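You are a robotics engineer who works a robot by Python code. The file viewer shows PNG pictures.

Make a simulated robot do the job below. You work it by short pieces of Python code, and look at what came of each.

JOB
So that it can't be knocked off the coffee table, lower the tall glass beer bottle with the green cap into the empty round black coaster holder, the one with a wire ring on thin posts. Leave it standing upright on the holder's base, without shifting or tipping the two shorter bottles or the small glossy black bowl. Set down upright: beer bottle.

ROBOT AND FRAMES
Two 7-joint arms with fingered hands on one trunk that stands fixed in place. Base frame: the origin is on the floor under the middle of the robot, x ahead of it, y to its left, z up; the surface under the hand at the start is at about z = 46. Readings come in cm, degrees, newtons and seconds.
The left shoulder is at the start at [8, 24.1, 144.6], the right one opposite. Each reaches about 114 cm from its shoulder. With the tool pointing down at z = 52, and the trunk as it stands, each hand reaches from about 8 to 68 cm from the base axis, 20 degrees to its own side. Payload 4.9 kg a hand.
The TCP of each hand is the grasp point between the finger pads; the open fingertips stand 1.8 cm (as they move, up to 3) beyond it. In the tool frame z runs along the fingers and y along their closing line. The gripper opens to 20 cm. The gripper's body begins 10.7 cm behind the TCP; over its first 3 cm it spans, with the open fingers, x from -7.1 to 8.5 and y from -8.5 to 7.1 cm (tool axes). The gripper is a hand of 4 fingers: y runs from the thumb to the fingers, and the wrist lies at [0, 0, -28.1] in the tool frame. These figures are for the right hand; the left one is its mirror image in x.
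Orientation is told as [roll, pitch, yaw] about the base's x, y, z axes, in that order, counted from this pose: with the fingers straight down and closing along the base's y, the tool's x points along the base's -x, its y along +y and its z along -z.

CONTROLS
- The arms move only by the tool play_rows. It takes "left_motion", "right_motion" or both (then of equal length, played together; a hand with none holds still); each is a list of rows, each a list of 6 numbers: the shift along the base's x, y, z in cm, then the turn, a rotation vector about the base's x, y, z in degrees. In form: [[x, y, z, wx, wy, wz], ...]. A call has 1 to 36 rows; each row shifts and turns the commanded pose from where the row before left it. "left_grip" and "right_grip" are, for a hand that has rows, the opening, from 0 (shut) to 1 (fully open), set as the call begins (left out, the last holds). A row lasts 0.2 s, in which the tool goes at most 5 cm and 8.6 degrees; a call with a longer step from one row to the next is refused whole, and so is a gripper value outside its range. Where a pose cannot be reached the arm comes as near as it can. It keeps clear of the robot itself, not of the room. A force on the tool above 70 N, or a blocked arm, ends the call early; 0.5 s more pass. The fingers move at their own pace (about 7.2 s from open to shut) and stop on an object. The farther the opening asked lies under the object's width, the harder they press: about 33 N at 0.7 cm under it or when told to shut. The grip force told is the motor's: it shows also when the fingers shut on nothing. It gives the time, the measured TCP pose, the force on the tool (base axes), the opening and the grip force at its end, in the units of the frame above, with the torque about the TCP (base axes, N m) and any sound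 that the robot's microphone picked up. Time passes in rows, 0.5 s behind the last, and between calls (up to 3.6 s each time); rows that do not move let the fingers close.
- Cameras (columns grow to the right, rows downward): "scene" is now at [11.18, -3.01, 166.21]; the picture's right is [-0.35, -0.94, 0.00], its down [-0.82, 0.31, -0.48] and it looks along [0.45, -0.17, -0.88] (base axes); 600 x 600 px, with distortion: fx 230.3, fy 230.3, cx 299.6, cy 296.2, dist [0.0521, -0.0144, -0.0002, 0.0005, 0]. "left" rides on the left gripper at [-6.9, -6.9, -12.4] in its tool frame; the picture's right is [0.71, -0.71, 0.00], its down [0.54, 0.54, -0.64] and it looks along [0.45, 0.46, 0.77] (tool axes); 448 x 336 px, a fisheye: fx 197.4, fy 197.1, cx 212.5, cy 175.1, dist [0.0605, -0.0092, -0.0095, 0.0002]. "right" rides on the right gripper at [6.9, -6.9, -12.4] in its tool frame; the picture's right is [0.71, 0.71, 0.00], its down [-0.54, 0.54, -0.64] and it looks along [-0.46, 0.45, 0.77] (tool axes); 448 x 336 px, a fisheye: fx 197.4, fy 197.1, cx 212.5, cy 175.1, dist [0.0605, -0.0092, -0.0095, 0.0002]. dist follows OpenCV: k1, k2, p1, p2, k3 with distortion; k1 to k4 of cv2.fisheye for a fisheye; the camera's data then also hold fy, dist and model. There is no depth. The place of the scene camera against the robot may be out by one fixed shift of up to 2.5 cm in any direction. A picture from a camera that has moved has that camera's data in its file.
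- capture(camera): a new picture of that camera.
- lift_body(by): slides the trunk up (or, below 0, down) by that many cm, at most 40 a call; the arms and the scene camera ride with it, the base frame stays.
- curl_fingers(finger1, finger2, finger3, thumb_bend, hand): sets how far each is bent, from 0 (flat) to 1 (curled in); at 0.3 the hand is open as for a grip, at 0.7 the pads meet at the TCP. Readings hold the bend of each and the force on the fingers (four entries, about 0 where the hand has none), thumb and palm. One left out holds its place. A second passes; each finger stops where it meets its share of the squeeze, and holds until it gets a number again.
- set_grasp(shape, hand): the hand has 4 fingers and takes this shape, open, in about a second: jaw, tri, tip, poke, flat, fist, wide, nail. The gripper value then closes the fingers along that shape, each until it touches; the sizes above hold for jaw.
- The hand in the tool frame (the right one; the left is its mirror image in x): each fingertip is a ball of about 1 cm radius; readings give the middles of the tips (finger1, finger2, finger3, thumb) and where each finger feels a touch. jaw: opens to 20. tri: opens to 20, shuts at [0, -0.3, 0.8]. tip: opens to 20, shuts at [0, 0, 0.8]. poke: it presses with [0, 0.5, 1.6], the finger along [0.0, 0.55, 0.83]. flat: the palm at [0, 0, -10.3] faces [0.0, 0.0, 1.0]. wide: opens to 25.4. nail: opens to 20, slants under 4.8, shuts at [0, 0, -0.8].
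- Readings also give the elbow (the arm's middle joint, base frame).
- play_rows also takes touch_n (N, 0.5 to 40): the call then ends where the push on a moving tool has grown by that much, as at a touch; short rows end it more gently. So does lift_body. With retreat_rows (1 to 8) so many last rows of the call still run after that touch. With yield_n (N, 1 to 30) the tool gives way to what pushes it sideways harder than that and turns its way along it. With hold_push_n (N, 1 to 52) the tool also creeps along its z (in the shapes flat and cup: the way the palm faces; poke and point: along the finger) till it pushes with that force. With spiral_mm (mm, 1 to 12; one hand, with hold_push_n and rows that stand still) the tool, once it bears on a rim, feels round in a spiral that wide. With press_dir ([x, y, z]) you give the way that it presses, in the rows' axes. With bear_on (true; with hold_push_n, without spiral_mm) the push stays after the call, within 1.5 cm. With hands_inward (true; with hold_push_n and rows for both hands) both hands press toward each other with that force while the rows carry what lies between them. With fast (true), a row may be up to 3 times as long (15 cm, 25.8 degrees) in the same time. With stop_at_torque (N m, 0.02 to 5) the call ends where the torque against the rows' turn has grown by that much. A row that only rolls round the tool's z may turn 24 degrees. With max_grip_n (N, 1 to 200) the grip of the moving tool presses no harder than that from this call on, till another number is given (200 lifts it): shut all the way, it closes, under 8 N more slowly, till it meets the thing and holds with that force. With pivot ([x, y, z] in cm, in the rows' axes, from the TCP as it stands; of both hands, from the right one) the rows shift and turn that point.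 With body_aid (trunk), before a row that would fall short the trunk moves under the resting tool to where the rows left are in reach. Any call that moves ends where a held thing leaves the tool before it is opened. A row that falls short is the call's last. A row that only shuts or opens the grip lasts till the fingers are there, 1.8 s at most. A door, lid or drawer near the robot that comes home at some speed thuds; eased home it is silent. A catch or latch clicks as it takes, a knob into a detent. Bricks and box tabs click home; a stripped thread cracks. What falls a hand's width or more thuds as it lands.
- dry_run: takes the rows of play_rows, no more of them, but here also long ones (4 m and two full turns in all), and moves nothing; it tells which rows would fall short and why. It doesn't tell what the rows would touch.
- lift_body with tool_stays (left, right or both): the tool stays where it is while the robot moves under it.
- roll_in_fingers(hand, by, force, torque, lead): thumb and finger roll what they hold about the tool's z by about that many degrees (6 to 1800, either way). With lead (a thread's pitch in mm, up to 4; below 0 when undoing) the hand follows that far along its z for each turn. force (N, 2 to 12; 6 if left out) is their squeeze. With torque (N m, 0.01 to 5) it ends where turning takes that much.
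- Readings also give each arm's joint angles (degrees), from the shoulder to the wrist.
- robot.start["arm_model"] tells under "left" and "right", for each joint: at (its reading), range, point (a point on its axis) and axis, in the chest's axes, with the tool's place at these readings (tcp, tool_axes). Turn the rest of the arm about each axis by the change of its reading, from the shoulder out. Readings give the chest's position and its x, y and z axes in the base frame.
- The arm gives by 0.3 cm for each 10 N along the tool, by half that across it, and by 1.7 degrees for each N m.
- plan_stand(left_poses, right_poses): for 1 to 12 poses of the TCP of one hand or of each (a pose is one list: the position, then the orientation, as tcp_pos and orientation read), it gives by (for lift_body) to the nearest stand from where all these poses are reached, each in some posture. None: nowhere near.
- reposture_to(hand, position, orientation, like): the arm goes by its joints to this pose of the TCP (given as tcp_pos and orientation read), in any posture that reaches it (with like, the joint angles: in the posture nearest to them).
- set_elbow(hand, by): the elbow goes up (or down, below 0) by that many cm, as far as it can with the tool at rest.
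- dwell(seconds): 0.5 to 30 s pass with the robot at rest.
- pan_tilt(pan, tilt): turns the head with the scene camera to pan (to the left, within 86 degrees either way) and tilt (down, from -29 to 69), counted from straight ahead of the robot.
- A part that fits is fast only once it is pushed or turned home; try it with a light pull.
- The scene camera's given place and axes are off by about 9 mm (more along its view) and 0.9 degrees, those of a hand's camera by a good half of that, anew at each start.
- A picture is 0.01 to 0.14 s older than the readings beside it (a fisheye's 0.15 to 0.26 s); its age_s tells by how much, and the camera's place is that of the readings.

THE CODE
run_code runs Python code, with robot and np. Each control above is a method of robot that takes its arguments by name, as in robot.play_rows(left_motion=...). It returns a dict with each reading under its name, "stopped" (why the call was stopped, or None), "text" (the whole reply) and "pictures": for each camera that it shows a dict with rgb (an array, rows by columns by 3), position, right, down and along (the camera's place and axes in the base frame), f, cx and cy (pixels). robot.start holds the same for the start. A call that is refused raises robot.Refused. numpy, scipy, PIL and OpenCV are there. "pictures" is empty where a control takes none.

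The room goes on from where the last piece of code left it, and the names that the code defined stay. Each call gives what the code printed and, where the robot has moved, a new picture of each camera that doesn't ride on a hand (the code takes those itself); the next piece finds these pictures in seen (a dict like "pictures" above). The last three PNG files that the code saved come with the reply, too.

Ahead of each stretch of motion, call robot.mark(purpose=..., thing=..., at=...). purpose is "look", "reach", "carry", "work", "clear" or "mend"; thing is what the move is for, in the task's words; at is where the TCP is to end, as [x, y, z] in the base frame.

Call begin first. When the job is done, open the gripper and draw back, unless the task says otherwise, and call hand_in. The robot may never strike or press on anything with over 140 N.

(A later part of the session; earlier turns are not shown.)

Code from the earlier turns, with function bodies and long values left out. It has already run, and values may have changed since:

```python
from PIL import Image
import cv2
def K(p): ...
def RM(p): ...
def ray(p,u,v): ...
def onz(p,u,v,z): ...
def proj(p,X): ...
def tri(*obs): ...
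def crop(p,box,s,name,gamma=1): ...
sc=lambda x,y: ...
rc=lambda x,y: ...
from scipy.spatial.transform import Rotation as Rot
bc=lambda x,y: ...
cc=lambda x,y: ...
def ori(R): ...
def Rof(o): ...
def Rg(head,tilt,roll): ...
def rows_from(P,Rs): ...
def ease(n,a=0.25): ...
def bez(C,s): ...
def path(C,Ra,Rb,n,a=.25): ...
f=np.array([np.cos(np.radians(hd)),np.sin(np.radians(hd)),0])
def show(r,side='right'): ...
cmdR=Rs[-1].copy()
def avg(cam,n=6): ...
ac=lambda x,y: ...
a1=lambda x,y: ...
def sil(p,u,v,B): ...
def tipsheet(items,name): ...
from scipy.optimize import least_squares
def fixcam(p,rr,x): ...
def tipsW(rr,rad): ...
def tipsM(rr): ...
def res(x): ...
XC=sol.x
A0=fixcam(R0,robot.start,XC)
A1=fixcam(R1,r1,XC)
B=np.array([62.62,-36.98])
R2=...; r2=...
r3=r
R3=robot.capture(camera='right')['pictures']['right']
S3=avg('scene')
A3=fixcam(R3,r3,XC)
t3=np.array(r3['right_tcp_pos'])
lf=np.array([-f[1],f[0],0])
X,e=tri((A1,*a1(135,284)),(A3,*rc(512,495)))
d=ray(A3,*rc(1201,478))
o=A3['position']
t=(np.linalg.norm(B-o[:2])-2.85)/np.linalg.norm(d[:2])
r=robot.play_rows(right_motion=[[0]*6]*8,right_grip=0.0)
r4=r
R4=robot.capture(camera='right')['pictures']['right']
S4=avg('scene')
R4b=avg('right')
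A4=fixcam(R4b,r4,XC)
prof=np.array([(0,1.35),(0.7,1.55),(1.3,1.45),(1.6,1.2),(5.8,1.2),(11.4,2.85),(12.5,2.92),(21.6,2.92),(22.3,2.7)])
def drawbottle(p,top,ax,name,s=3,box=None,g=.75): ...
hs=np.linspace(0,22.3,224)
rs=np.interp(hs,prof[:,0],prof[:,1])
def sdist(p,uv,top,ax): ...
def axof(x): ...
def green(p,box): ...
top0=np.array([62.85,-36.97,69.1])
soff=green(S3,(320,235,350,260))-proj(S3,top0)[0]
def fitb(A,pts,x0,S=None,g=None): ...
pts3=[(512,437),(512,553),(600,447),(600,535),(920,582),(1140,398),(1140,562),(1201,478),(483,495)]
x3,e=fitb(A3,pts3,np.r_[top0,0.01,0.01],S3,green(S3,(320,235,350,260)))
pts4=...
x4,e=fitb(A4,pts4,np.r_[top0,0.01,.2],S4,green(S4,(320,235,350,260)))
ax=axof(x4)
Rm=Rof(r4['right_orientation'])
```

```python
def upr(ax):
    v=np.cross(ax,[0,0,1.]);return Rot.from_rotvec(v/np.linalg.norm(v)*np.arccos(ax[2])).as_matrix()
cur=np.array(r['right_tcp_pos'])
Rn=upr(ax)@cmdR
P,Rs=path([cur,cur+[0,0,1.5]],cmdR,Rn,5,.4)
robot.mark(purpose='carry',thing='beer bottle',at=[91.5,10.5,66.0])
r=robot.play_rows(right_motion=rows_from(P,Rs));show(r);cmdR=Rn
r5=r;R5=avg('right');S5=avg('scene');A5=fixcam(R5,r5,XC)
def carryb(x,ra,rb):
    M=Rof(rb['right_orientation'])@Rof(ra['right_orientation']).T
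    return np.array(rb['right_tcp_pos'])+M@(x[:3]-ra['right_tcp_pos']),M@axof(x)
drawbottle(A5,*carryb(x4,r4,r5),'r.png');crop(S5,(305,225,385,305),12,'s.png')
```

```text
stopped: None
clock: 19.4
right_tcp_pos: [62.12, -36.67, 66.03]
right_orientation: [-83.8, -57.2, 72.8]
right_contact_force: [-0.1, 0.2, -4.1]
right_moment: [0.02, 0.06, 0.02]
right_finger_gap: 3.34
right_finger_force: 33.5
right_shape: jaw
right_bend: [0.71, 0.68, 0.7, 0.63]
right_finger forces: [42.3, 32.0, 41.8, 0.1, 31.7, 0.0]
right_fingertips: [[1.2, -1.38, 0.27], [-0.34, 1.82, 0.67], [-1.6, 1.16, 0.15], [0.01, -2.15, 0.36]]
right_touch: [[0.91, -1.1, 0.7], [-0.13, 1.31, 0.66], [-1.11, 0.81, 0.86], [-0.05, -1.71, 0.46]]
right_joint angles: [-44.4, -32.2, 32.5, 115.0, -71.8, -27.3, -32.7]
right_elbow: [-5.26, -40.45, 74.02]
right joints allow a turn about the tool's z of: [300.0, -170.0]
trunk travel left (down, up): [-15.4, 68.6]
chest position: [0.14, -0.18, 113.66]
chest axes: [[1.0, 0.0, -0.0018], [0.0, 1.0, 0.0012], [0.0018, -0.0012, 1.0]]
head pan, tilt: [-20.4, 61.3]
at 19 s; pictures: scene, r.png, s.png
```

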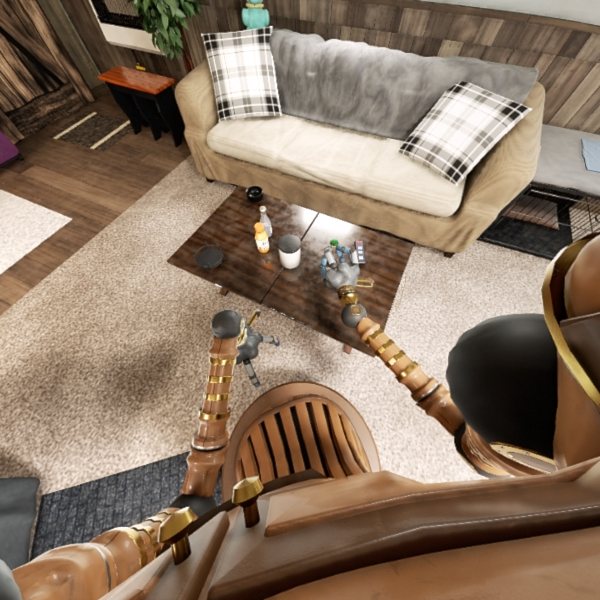

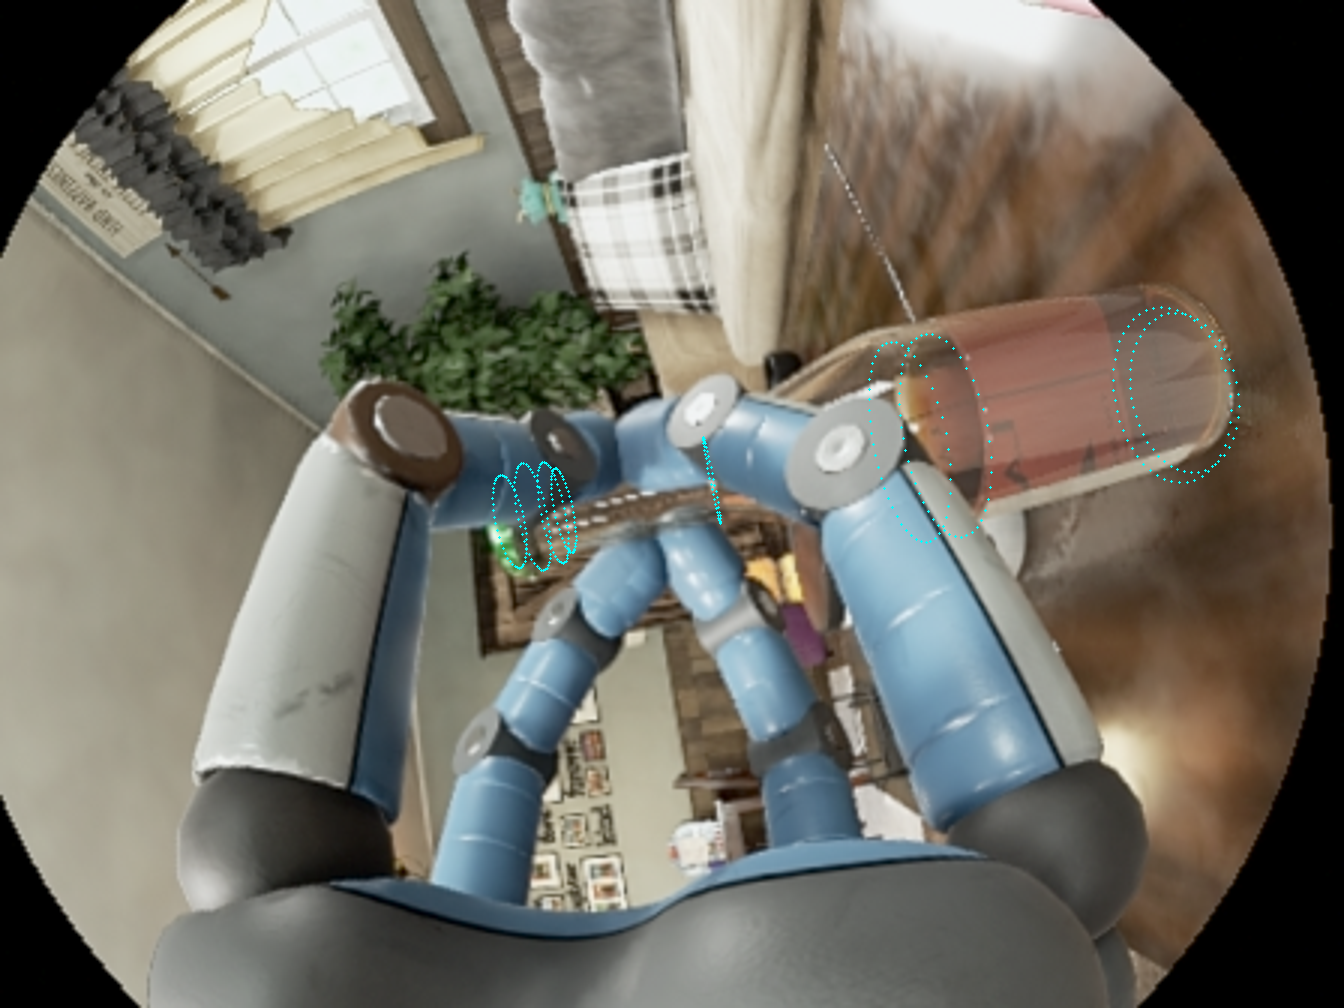

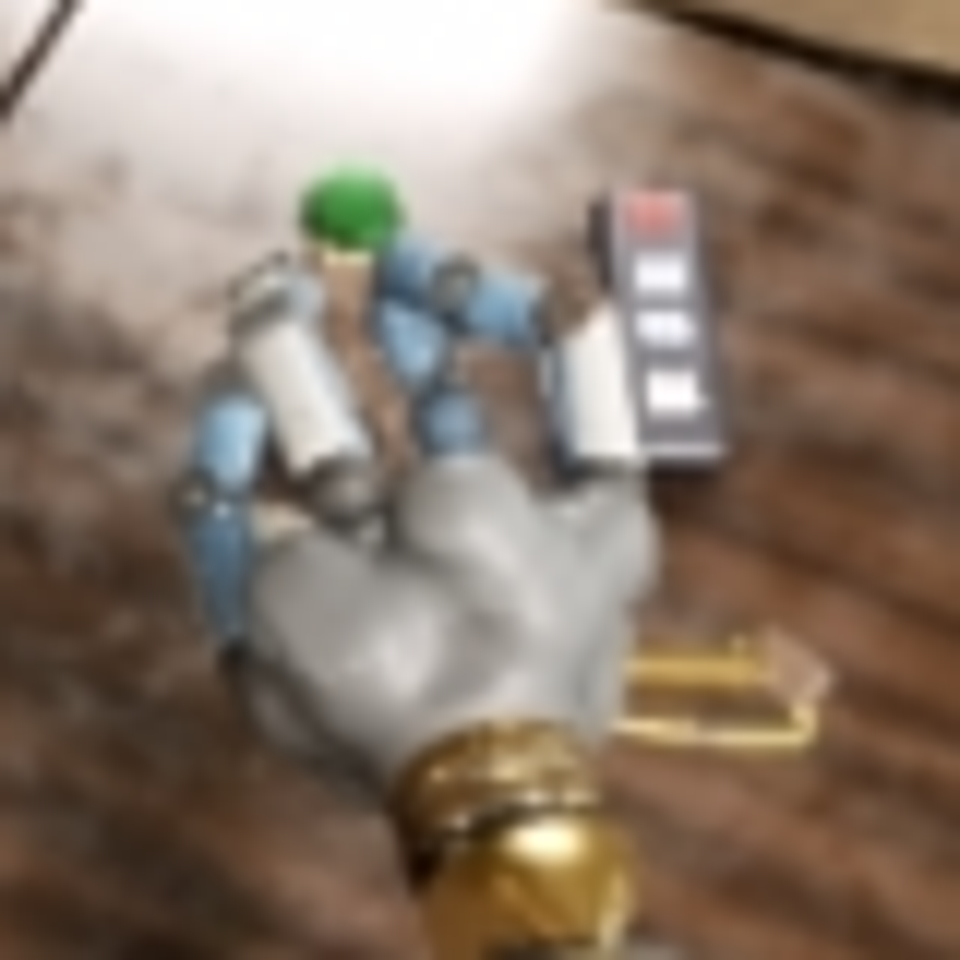

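```python
pts5=[(524,575),(494,548),(800,375),(880,330),(960,312),(1050,297),(1140,285),(1232,385),(1160,468),(1080,493),(1000,517)]
x5,e=fitb(A5,pts5,np.r_[top0+[0,0,1.3],0.01,.02],S5,green(S5,(320,235,350,260)));print(x5,e)
ax=axof(x5);print('tilt',np.degrees(np.arccos(ax[2])),'fwd',np.degrees(np.arcsin(ax@f)),'left',np.degrees(np.arcsin(ax@lf)),'bottom',x5[:3]-22.3*ax)
Rm=Rof(r5['right_orientation']);print([Rm.T@(x5[:3]-h*ax-r5['right_tcp_pos']) for h in (3.5,4.5,5.5)])
r=robot.dwell(seconds=2);show(r)
r6=r;R6=avg('right');A6=fixcam(R6,r6,XC);S6=avg('scene')
drawbottle(A6,*carryb(x5,r5,r6),'r.png')
d=np.abs(R6['rgb'].astype(int)-R5['rgb']);Image.fromarray(np.clip(d*4,0,255).astype(np.uint8)).resize((896,672)).save('d.png')
crop(S6,(185,238,235,278),22,'s.png',.6)
```

```text
[ 63.18 -36.49  70.68   0.01   0.06] [-0.05 -0.45 -0.51  0.52  0.63  0.32 -0.28 -1.85 -0.43  0.39  1.2  -1.1
 -0.83]
tilt 3.3268137559513895 fwd -0.07830682655248196 left 3.3258899578032213 bottom [ 62.92 -37.76  48.42]
[array([-1.13, -0.49,  0.93]), array([-0.26, -0.  ,  0.99]), array([0.61, 0.49, 1.05])]
stopped: None
clock: 21.4
right_tcp_pos: [62.1, -36.7, 66.05]
right_orientation: [-83.8, -57.0, 72.7]
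right_contact_force: [0.1, 0.1, -4.6]
right_mean force: [-0.1, 0.03, -4.0]
right_moment: [0.04, 0.06, 0.02]
right_finger_gap: 3.35
right_finger_force: 33.0
right_shape: jaw
right_bend: [0.71, 0.68, 0.7, 0.63]
right_finger forces: [42.9, 32.5, 41.9, 0.1, 32.3, 0.0]
right_fingertips: [[1.2, -1.38, 0.27], [-0.34, 1.82, 0.67], [-1.49, 1.07, 0.12], [0.01, -2.15, 0.36]]
right_touch: [[0.89, -1.03, 0.62], [-0.18, 1.23, 0.71], [-1.1, 0.63, 0.89], [-0.07, -1.76, 0.5]]
right_joint angles: [-44.4, -32.3, 32.5, 115.0, -71.8, -27.3, -32.8]
right_elbow: [-5.26, -40.45, 74.02]
trunk travel left (down, up): [-15.4, 68.6]
chest position: [0.14, -0.18, 113.66]
chest axes: [[1.0, 0.0, -0.0018], [0.0, 1.0, 0.0012], [0.0018, -0.0012, 1.0]]
head pan, tilt: [-20.4, 61.3]
at 21 s; pictures: scene, r.png, d.png, s.png
```

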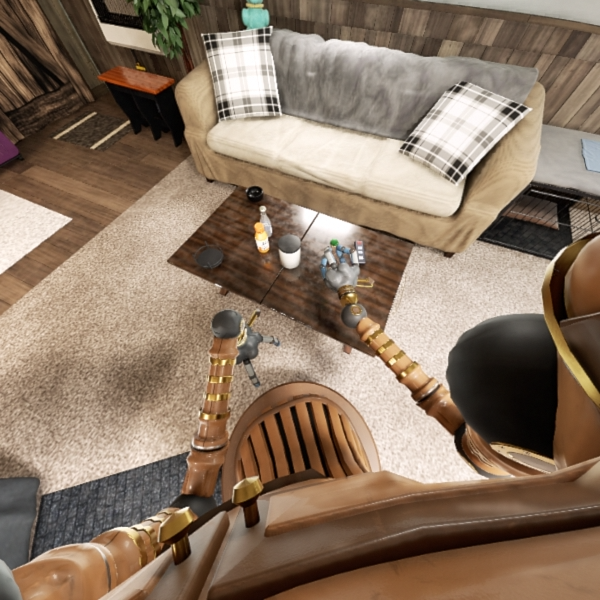

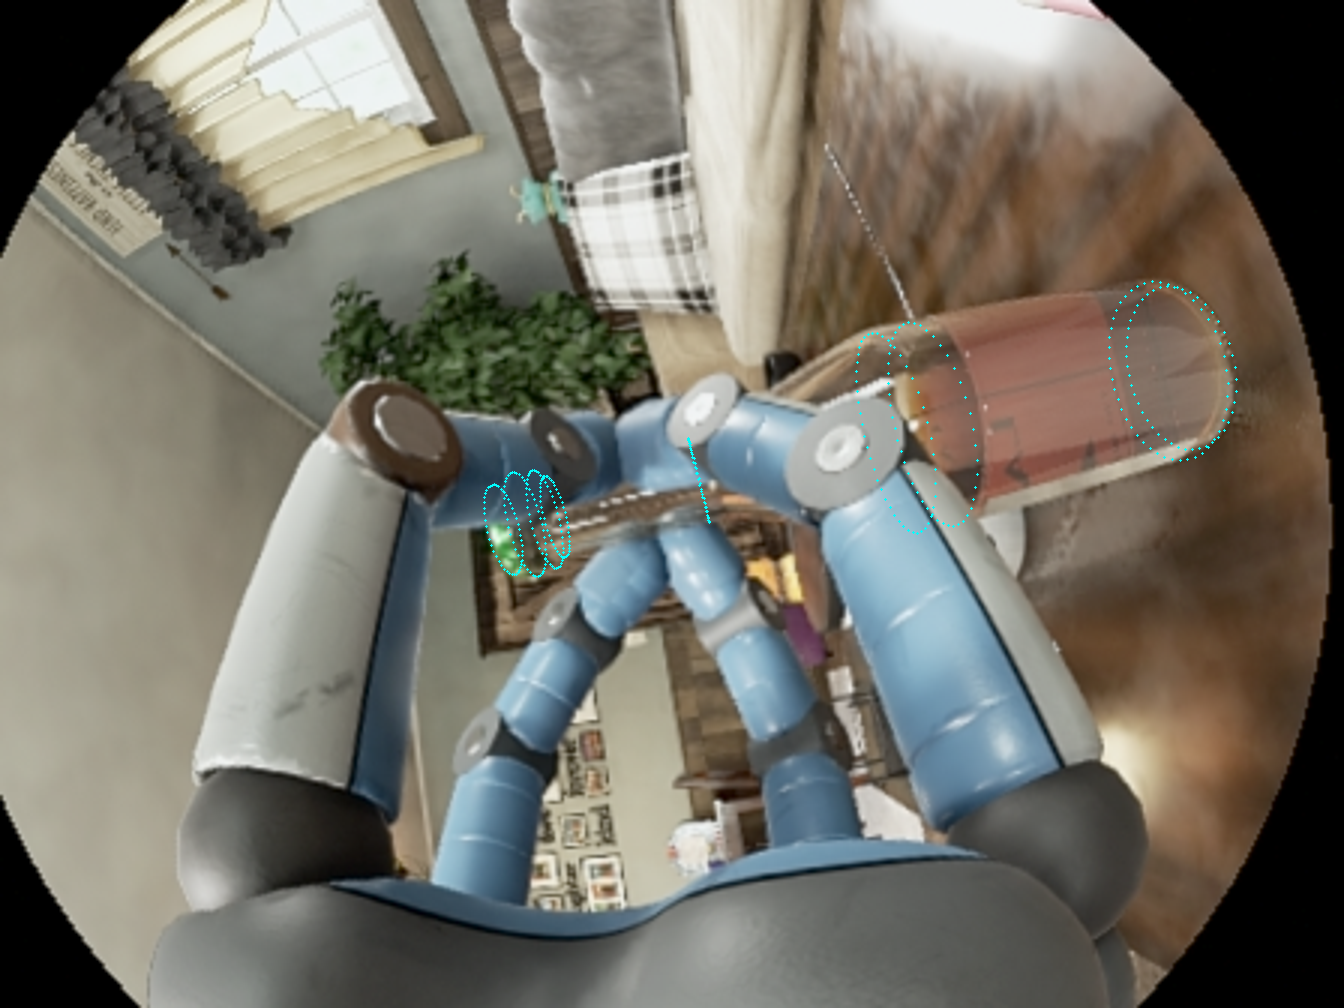

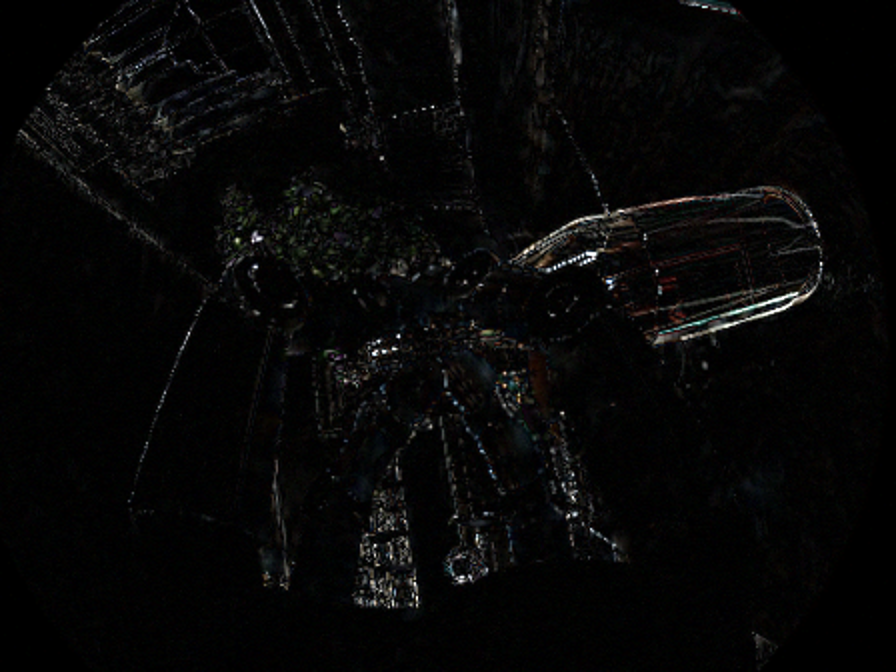

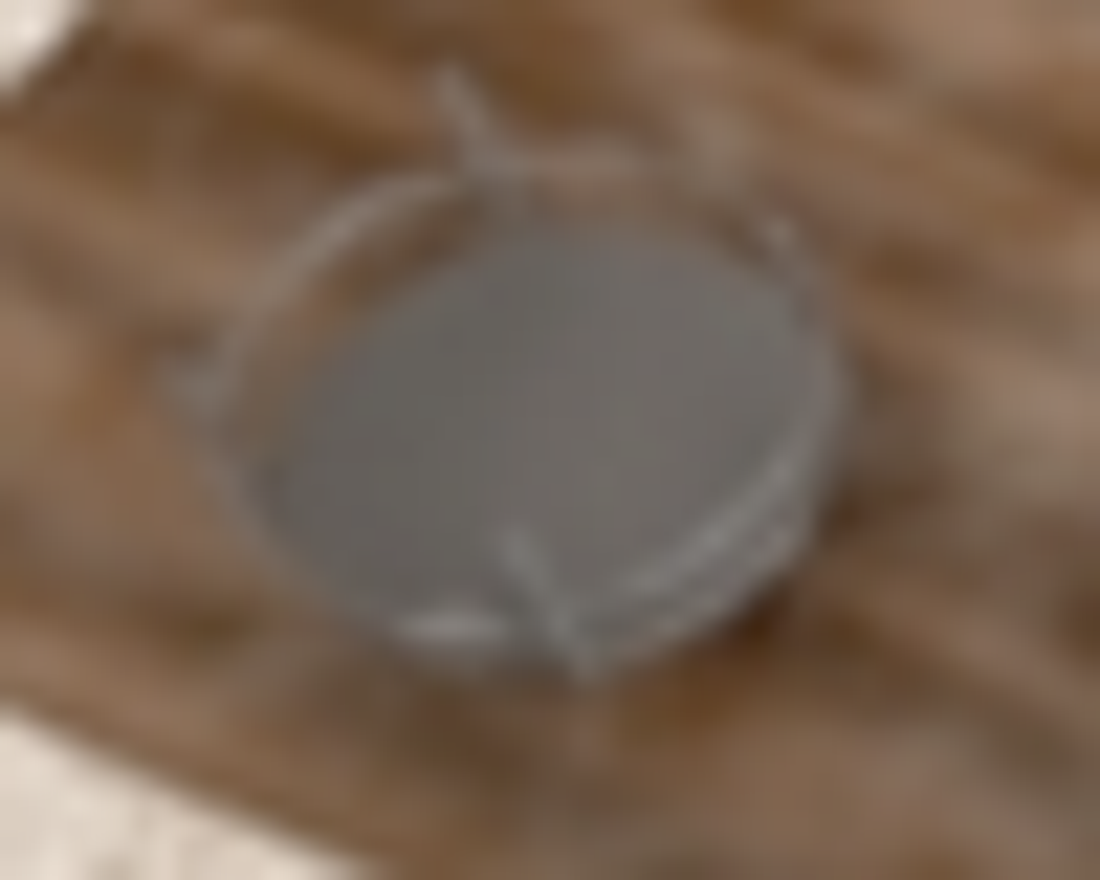

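```python
r=robot.dwell(seconds=2);print(r['right_fingertips'],r['right_finger forces'],r['right_mean force'],r['right_moment'])
r7=r;R7=avg('right');A7=fixcam(R7,r7,XC)
def flow(a,b,pts):
    g=lambda p:cv2.cvtColor(p['rgb'],cv2.COLOR_RGB2GRAY)
    p0=np.array([rc(*q) for q in pts],np.float32)[:,None]
    p1,st,_=cv2.calcOpticalFlowPyrLK(g(a),g(b),p0,None,winSize=(13,13),maxLevel=1);return (p1-p0)[:,0]
q=[(508,555),(870,345),(1015,468),(1165,295),(1205,430),(1090,470)]
print(flow(R5,R6,q));print(flow(R6,R7,q))
hc=lambda x,y:(185+x/22-.5,238+y/22-.5)
crop(R3,(230,228,278,276),20,'b.png',.6)
print(tri((A0,*bc(425,305)),(A1,228+520/20-.5,208+515/20-.5),(A3,*rc(779,760))))
print(onz(S6,*(np.array(hc(555,445))-soff),47.5))
```

```text
[[1.2, -1.38, 0.27], [-0.34, 1.82, 0.67], [-1.49, 1.07, 0.12], [0.01, -2.15, 0.36]] [43.0, 32.9, 41.8, 0.1, 32.5, 0.1] [0.06, -0.14, -4.01] [0.04, 0.06, -0.01]
[[ 0.02  0.11]
 [ 0.38 -0.84]
 [ 0.18 -0.94]
 [-0.15 -1.33]
 [ 0.28 -1.57]
 [-0.05 -1.13]]
[[ 0.01  0.01]
 [-0.03 -0.08]
 [ 0.03 -0.02]
 [-0.08 -0.13]
 [-0.08 -0.05]
 [-0.13 -0.01]]
(array([92.49, 10.94, 47.23]), [np.float64(0.0640345400663631), np.float64(0.28522615023031483), np.float64(0.22350559262337752)])
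[93.12 11.6  47.5 ]
at 23 s; pictures: scene, b.png
```

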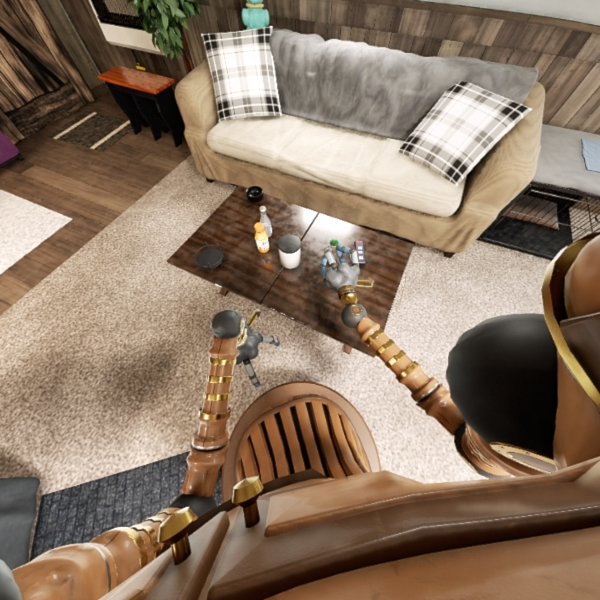

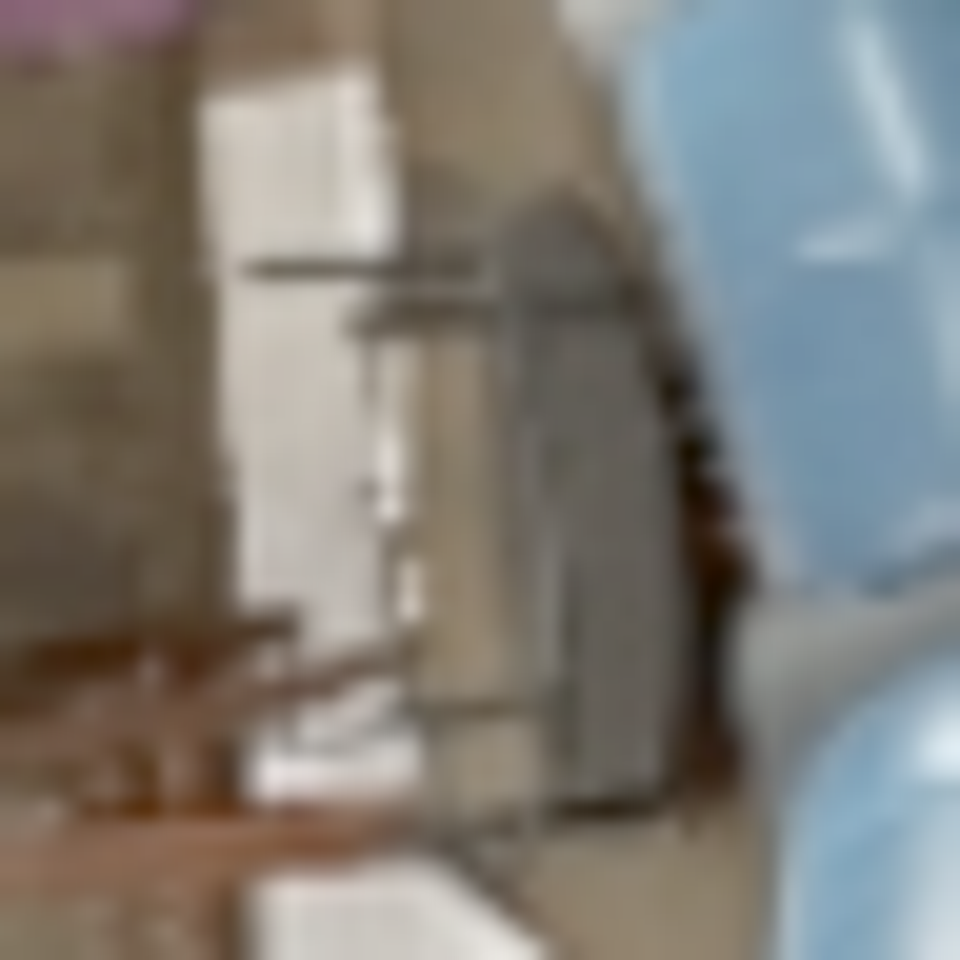

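```python
pts7=[(524,575),(494,548),(800,373),(880,327),(960,309),(1050,294),(1140,281),(1232,381),(1160,463),(1080,489),(1000,514)]
x7,e=fitb(A7,pts7,x5,S6,green(S6,(320,235,350,260)));ax=axof(x7);print(x7,np.degrees(np.arccos(ax[2])))
H=np.array([92.4,10.9]);cur=np.array(r['right_tcp_pos'])
M=Rot.from_euler('z',38,degrees=True).as_matrix()@upr(ax);Rn=M@cmdR
off=M@(x7[:3]-22.3*ax-cur);print(off)
end=np.r_[H,56.8]-off
P,Rs=path([cur,[62.2,-36,79],[66,-8,76],end],cmdR,Rn,32,.25)
rows=rows_from(P,Rs)
bt=np.array([p_+R_@cmdR.T@(x7[:3]-22.3*ax-cur) for p_,R_ in zip(P,Rs)])
for n,c,rad in (('jar',[77.9,-24.2],4.8),('orange',[90,-14.1],2.8)): print(n,np.min(np.linalg.norm(bt[:,:2]-c,axis=1))-rad-3)
print(bt[::3],np.abs(np.array(rows)).max(0))
d=robot.dry_run(right_motion=rows+[[0,0,-10,0,0,0]])['text'];print(d)
if d.startswith('every row'):
    robot.mark(purpose='carry',thing='beer bottle',at=[float(end[0]),float(end[1]),65.2])
    r=robot.play_rows(right_motion=rows);show(r);cmdR=Rn
    r8=r;R8=avg('right');A8=fixcam(R8,r8,XC);S8=avg('scene')
    drawbottle(A8,*carryb(x7,r7,r8),'r.png');crop(S8,(150,190,270,300),9,'s.png',.7)
```

```text
[ 62.84 -36.68  70.58  -0.01   0.05] 3.126946638840722
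[  0.77   0.33 -17.77]
jar 2.4953323206189966
orange 10.10701923212197
[[ 63.17 -37.85  48.32]
 [ 63.2  -37.61  49.74]
 [ 63.6  -35.39  53.41]
 [ 65.16 -29.19  56.56]
 [ 67.73 -21.88  57.83]
 [ 71.01 -14.76  58.16]
 [ 74.95  -8.    58.05]
 [ 79.51  -1.69  57.72]
 [ 84.68   4.1   57.32]
 [ 89.28   8.38  56.99]
 [ 91.89  10.51  56.83]] [1.81 2.38 1.34 0.11 0.08 1.58]
every row is in reach
right fingertips at the last pose, as now bent (base frame): [[92.5, 9.0, 64.3], [91.2, 12.3, 64.0], [90.9, 12.2, 65.4], [92.8, 9.1, 65.7]]
stopped: None
clock: 31.0
right_tcp_pos: [91.41, 10.59, 74.6]
right_orientation: [-80.6, -59.5, 108.0]
right_contact_force: [0.3, 0.1, -3.6]
right_moment: [-0.02, 0.06, 0.02]
right_finger_gap: 3.39
right_finger_force: 33.5
right_shape: jaw
right_bend: [0.71, 0.68, 0.71, 0.63]
right_finger forces: [43.8, 32.2, 41.3, 0.0, 32.5, 0.1]
right_fingertips: [[1.2, -1.38, 0.27], [-0.16, 1.75, 0.61], [-1.49, 1.07, 0.12], [0.01, -2.15, 0.36]]
right_touch: [[0.93, -1.08, 0.53], [-0.11, 1.37, 0.8], [-0.99, 0.83, 0.9], [-0.11, -1.74, 0.5]]
right_joint angles: [-33.2, 23.1, 17.4, 78.1, 28.2, -17.9, -154.8]
right_elbow: [26.56, -13.69, 74.22]
right joints allow a turn about the tool's z of: [100.0, -200.0]
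trunk travel left (down, up): [-15.4, 68.6]
chest position: [0.41, 0.11, 113.48]
chest axes: [[1.0, 0.0, -0.0034], [0.0, 1.0, -0.0004], [0.0034, 0.0004, 1.0]]
head pan, tilt: [-20.4, 61.3]
at 31 s; pictures: scene, r.png, s.png
```

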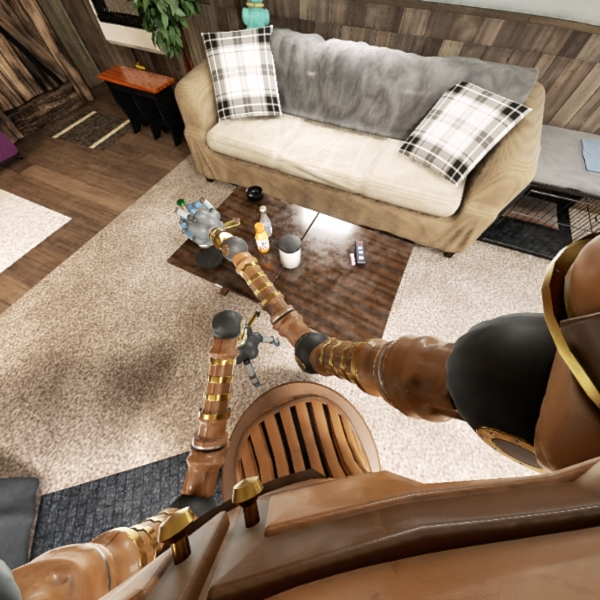

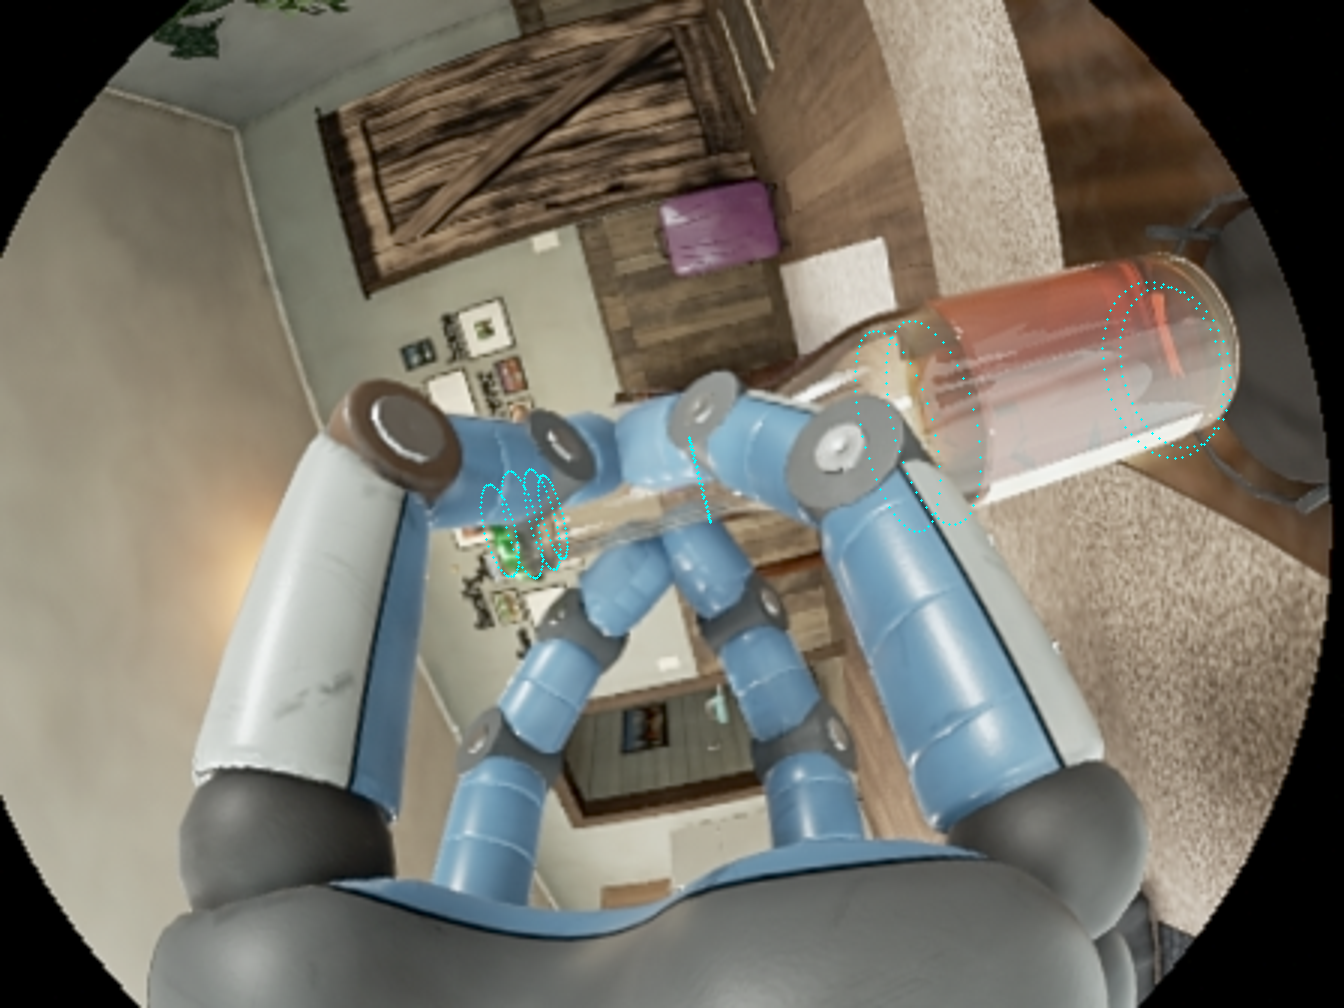

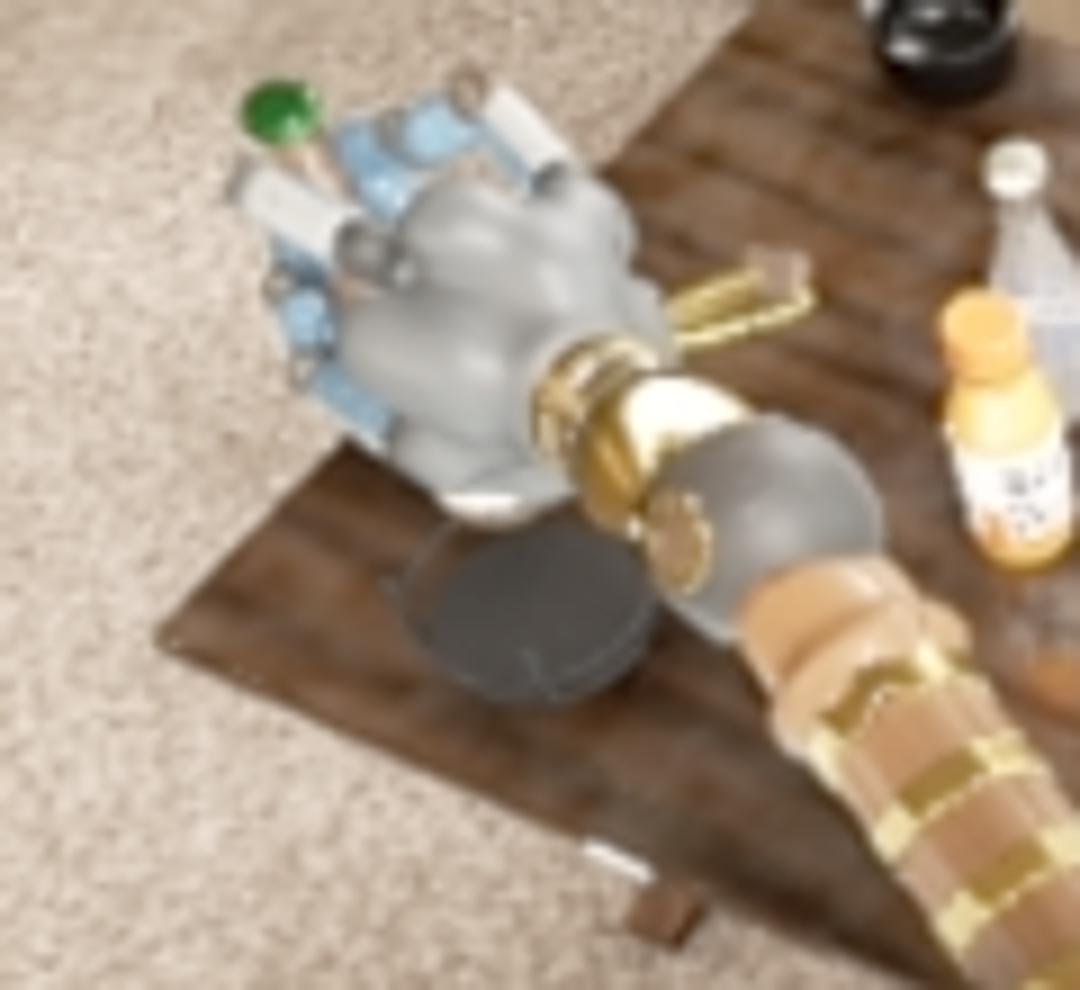

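```python
hd2=25;f2=np.array([np.cos(np.radians(hd2)),np.sin(np.radians(hd2)),0]);lf2=np.array([-f2[1],f2[0],0])
def fith(A,rr,pts,x0,pinch=(-.1,-.1,.95),w=.15):
    pc=np.array(rr['right_tcp_pos'])+Rof(rr['right_orientation'])@np.array(pinch)
    def res(d):
        x=x0+d;e=[sdist(A,rc(*q),x[:3],axof(x))/.06 for q in pts]
        return np.r_[e,np.cross(pc-x[:3],axof(x))/w]
    s=least_squares(lambda y:res((y-1)*[1,1,1,.05,.05]),np.ones(5),diff_step=2e-2);x=x0+(s.x-1)*[1,1,1,.05,.05];ax=axof(x)
    print(x,s.fun);print('fwd',np.degrees(np.arcsin(ax@f2)),'left',np.degrees(np.arcsin(ax@lf2)),'bottom',x[:3]-22.3*ax);return x
t_,a_=carryb(x7,r7,r8)
pts8=[(526,581),(494,552),(810,355),(880,317),(960,293),(1050,273),(1140,256),(1180,254),(1240,350),(1180,433),(1080,469),(1000,496)]
x8=fith(A8,r8,pts8,np.r_[t_,a_[:2]/a_[2]])
def drawholder(p,c,name,box,s,g=.6,bottle=None,z0=47.4):
    a=(255*(p['rgb']/255.)**g).astype(np.uint8)
    im=np.array(Image.fromarray(a).crop(box).resize((int((box[2]-box[0])*s),int((box[3]-box[1])*s)),Image.BICUBIC));th=np.linspace(0,2*np.pi,90)
    L=[(np.c_[c[0]+rad*np.cos(th),c[1]+rad*np.sin(th),z+0*th],col) for z,rad,col in ((z0,5.9,(255,255,0)),(z0+2.9,6.3,(255,0,0)))]
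    if bottle is not None:
        ax=axof(bottle);e1=np.cross(ax,[1,0,0]);e1/=np.linalg.norm(e1);e2=np.cross(ax,e1)
        L+=[(bottle[:3]-ax*h+rad*(np.outer(np.cos(th),e1)+np.outer(np.sin(th),e2)),(0,255,255)) for h,rad in prof]
    for X,col in L:
        for u in proj(p,X): cv2.circle(im,(int((u[0]+.5-box[0])*s),int((u[1]+.5-box[1])*s)),1,col,-1)
    Image.fromarray(im).save(name)
drawholder(A8,H,'r.png',(290,45,448,195),7,bottle=x8)
```

```text
[92.1  11.24 79.02 -0.03  0.06] [-0.12  0.73  0.18 -1.16 -0.4  -0.74 -1.31  1.63  0.47 -0.96 -0.59 -0.5
 -0.02 -0.47  0.03]
fwd 0.08486860728144373 left 3.71785501502149 bottom [92.68  9.92 56.76]
at 31 s; pictures: r.png
```

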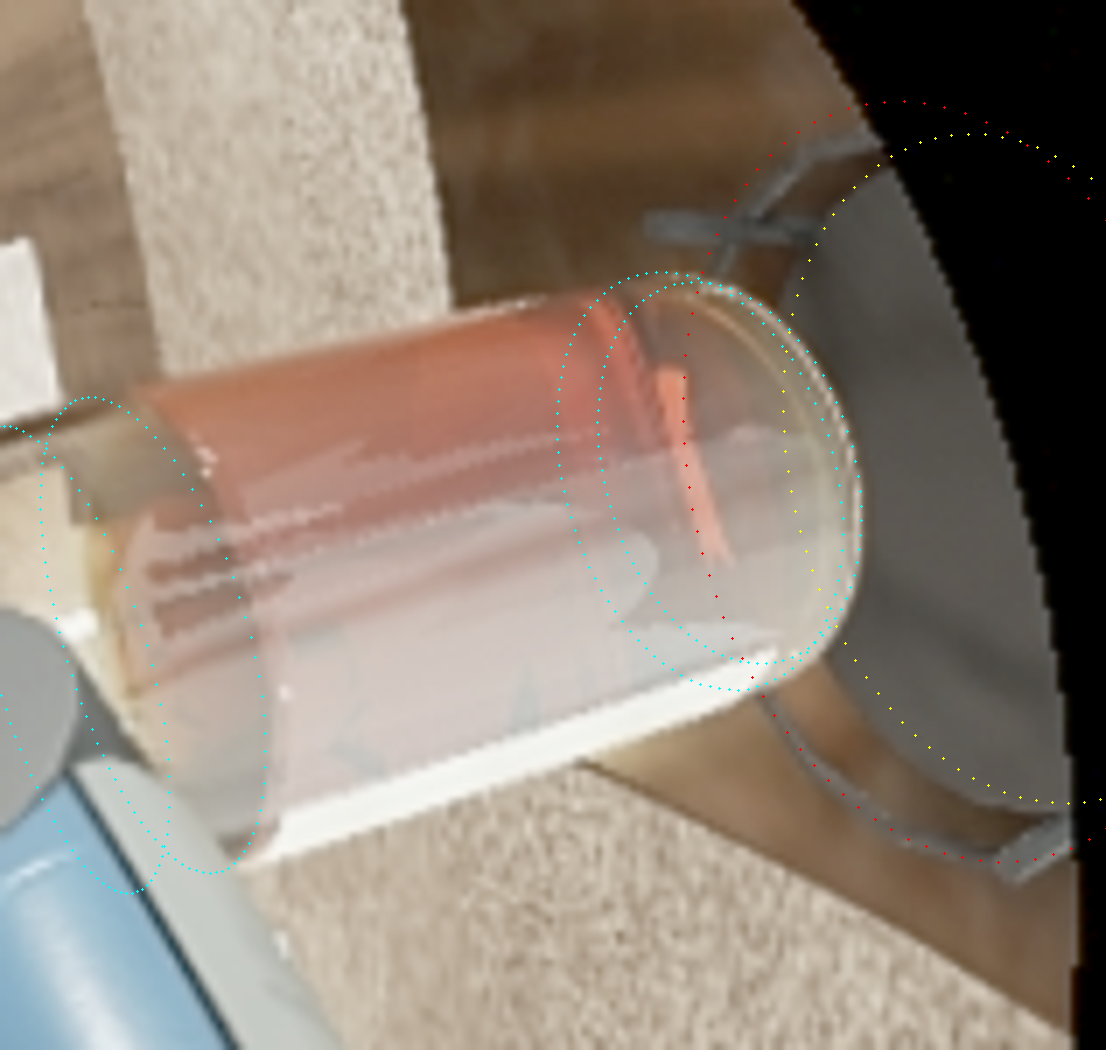

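```python
H=np.array([92.1,11.1]);cur=np.array(r['right_tcp_pos']);ax=axof(x8)
M=upr(ax);Rn=M@cmdR;off=M@(x8[:3]-22.3*ax-cur);end=np.r_[H,48.8]-off;print(end)
P,Rs=path([cur,end],cmdR,Rn,12,.35);rows=rows_from(P,Rs)
d=robot.dry_run(right_motion=rows+[[0,0,-2.2,0,0,0],[*map(float,-12*f2+[0,0,6]),0,0,0]])['text'];print(d)
if d.startswith('every row'):
    robot.mark(purpose='carry',thing='beer bottle',at=[float(end[0]),float(end[1]),65.3])
    r=robot.play_rows(right_motion=rows,touch_n=5);show(r);cmdR=Rn
    r9=r;R9=avg('right');A9=fixcam(R9,r9,XC);S9=avg('scene')
    t_,a_=carryb(x8,r8,r9);x9=np.r_[t_,a_[:2]/a_[2]]
    drawholder(A9,H,'r.png',(0,0,448,336),3,bottle=x9);crop(S9,(150,190,270,300),9,'s.png',.7)
```

```text
[91.29 10.71 66.67]
every row is in reach
right fingertips at the last pose, as now bent (base frame): [[81.5, 4.1, 70.0], [80.2, 7.4, 69.8], [79.9, 7.2, 71.4], [81.8, 4.1, 71.4]]
stopped: None
clock: 35.3
right_tcp_pos: [91.51, 10.73, 66.72]
right_orientation: [-79.6, -63.8, 106.9]
right_contact_force: [0.0, 0.5, -4.0]
right_moment: [-0.03, 0.01, 0.01]
right_finger_gap: 3.41
right_finger_force: 32.8
right_shape: jaw
right_bend: [0.71, 0.68, 0.71, 0.63]
right_finger forces: [43.1, 31.8, 41.7, 0.0, 33.0, 0.0]
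right_fingertips: [[1.2, -1.38, 0.27], [-0.16, 1.75, 0.61], [-1.49, 1.07, 0.12], [0.04, -2.08, 0.37]]
right_touch: [[0.86, -1.16, 0.5], [-0.21, 1.32, 0.64], [-0.92, 0.77, 0.89], [-0.05, -1.69, 0.46]]
right_joint angles: [-13.8, 23.0, -11.2, 66.4, 36.8, -4.0, -148.6]
right_elbow: [28.12, -18.1, 74.12]
right joints allow a turn about the tool's z of: [140.0, -210.0]
trunk travel left (down, up): [-15.4, 68.6]
chest position: [0.33, -0.03, 113.6]
chest axes: [[1.0, 0.0, -0.0036], [0.0, 1.0, -0.0003], [0.0036, 0.0003, 1.0]]
head pan, tilt: [-20.4, 61.3]
at 35 s; pictures: scene, r.png, s.png
```

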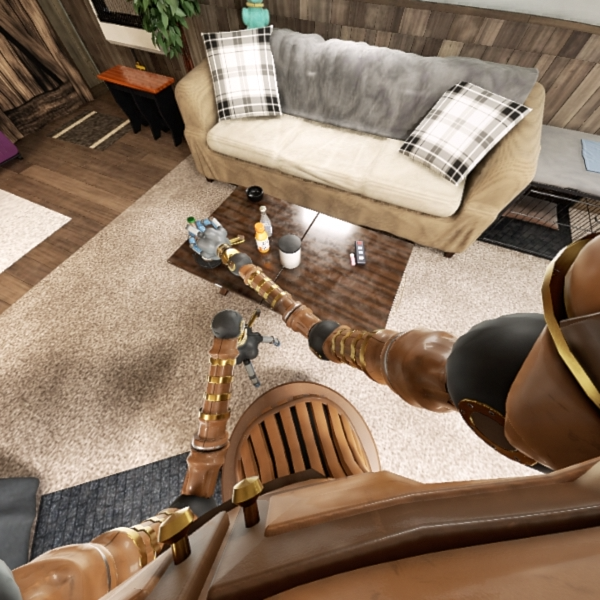

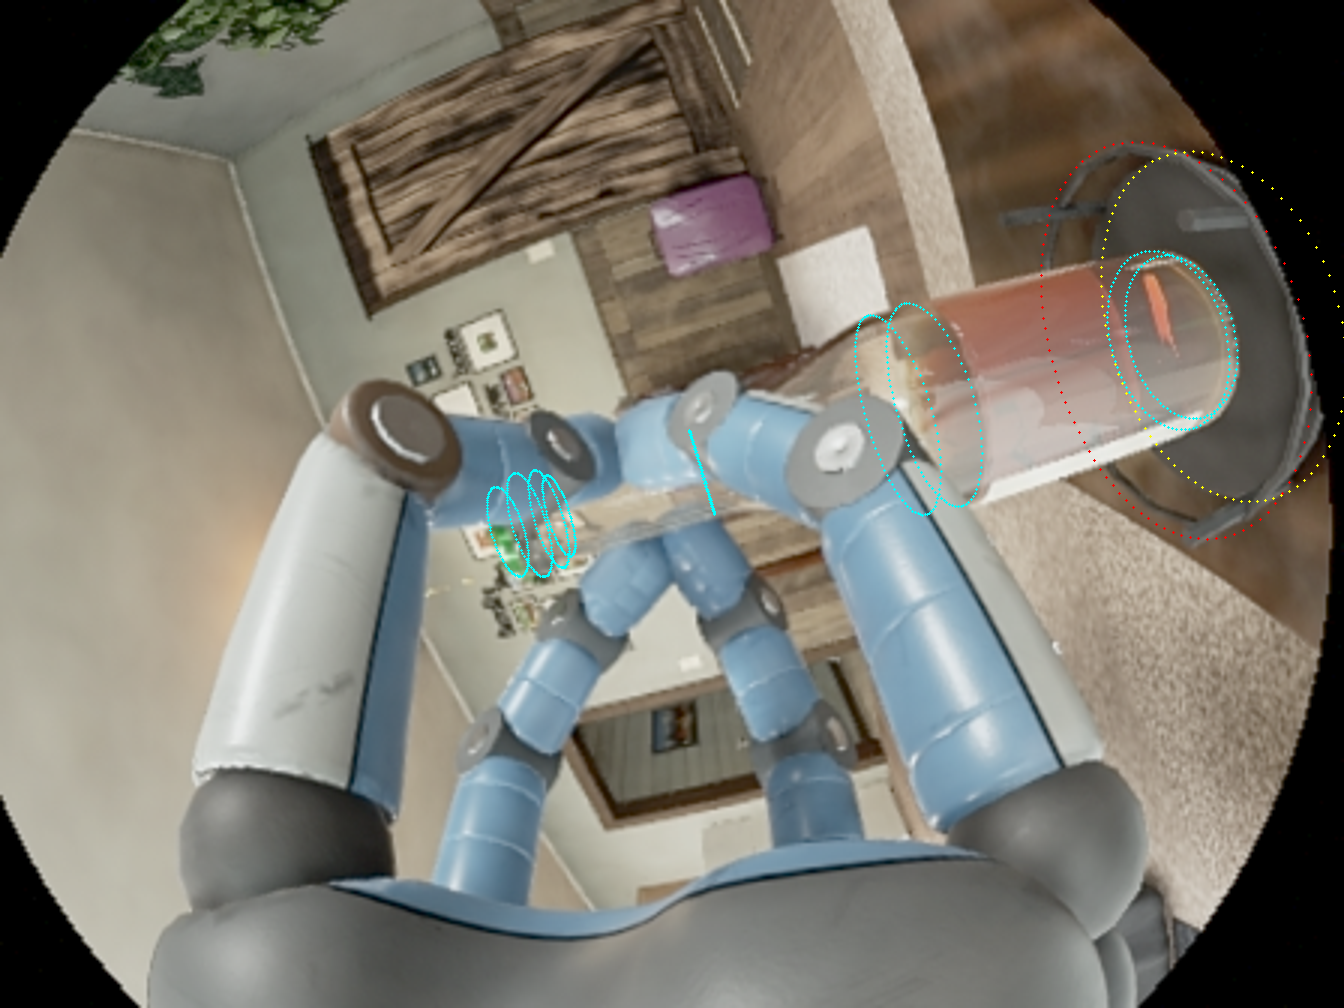

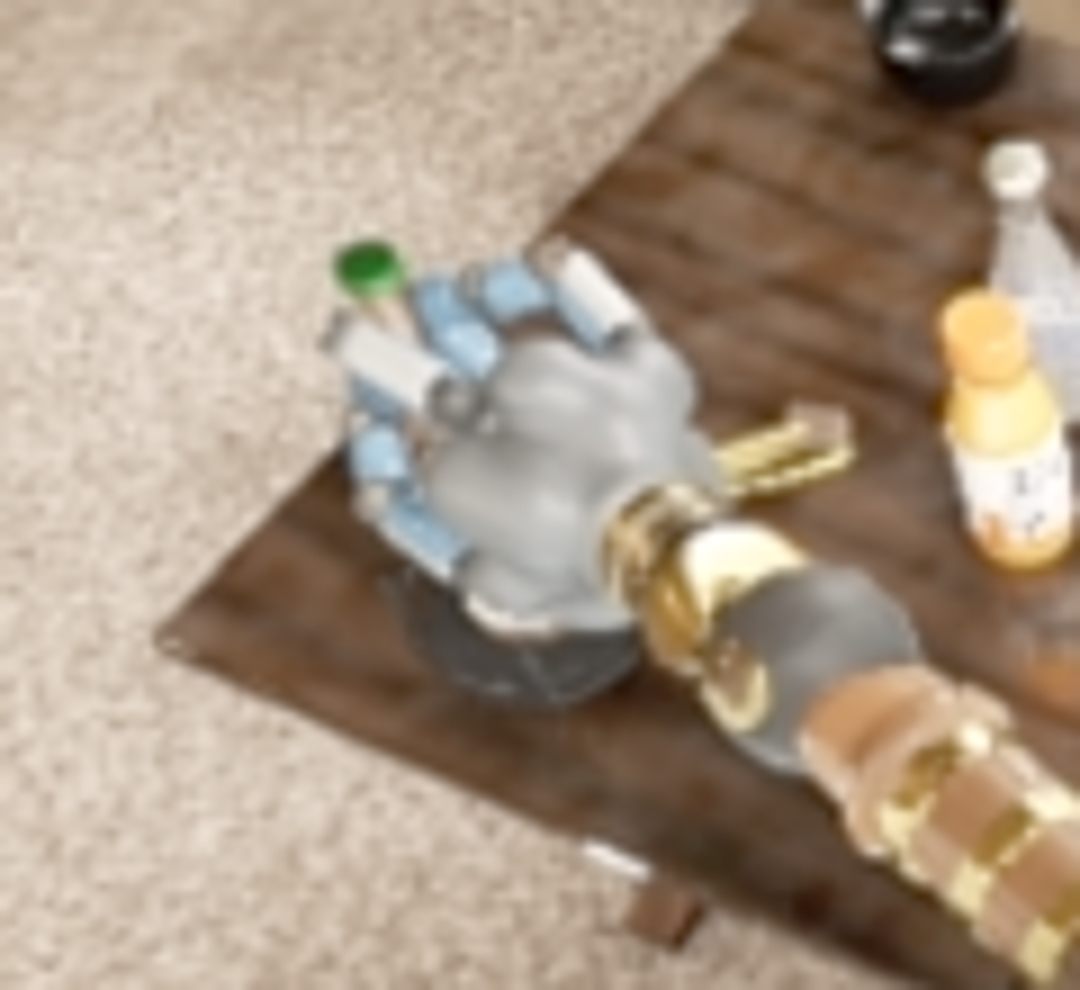

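```python
r=robot.play_rows(right_motion=[[0,0,-.12,0,0,0]]*22,touch_n=3.5);show(r)
r10=r;R10=avg('right');A10=fixcam(R10,r10,XC)
t_,a_=carryb(x8,r8,r10);x10=np.r_[t_,a_[:2]/a_[2]];print(x10,x10[:3]-22.3*a_)
drawholder(A10,H,'r.png',(0,0,448,336),3,bottle=x10)
```

```text
stopped: stopped in row 11 (right hand): the force on the tool changed by as much as was asked; the commanded pose now lies on the row's line, as far along as the tool got
clock: 38.0
right_tcp_pos: [91.45, 10.7, 65.69]
right_orientation: [-79.9, -63.6, 107.1]
right_contact_force: [0.1, 0.7, -1.8]
right_moment: [0.0, -0.01, -0.01]
right_finger_gap: 3.39
right_finger_force: 33.4
right_shape: jaw
right_bend: [0.71, 0.68, 0.71, 0.63]
right_finger forces: [42.1, 31.4, 42.2, 0.1, 33.1, 0.1]
right_fingertips: [[1.2, -1.38, 0.27], [-0.16, 1.75, 0.61], [-1.49, 1.07, 0.12], [0.04, -2.08, 0.37]]
right_touch: [[0.96, -1.11, 0.51], [-0.16, 1.29, 0.72], [-1.06, 0.74, 0.94], [-0.09, -1.73, 0.46]]
right_joint angles: [-11.3, 23.3, -15.4, 64.9, 38.0, -2.0, -148.1]
right_elbow: [28.71, -18.76, 73.97]
right joints allow a turn about the tool's z of: [160.0, -210.0]
trunk travel left (down, up): [-15.4, 68.6]
chest position: [0.31, -0.04, 113.6]
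chest axes: [[1.0, 0.0, -0.0033], [0.0, 1.0, -0.0003], [0.0033, 0.0003, 1.0]]
head pan, tilt: [-20.4, 61.3]
stopped in row 11 (right hand): the force on the tool changed by as much as was asked; the commanded pose now lies on the row's line, as far along as the tool got
[92.26 11.05 70.12  0.   -0.01] [92.24 11.21 47.82]
at 38 s; pictures: scene, r.png
```

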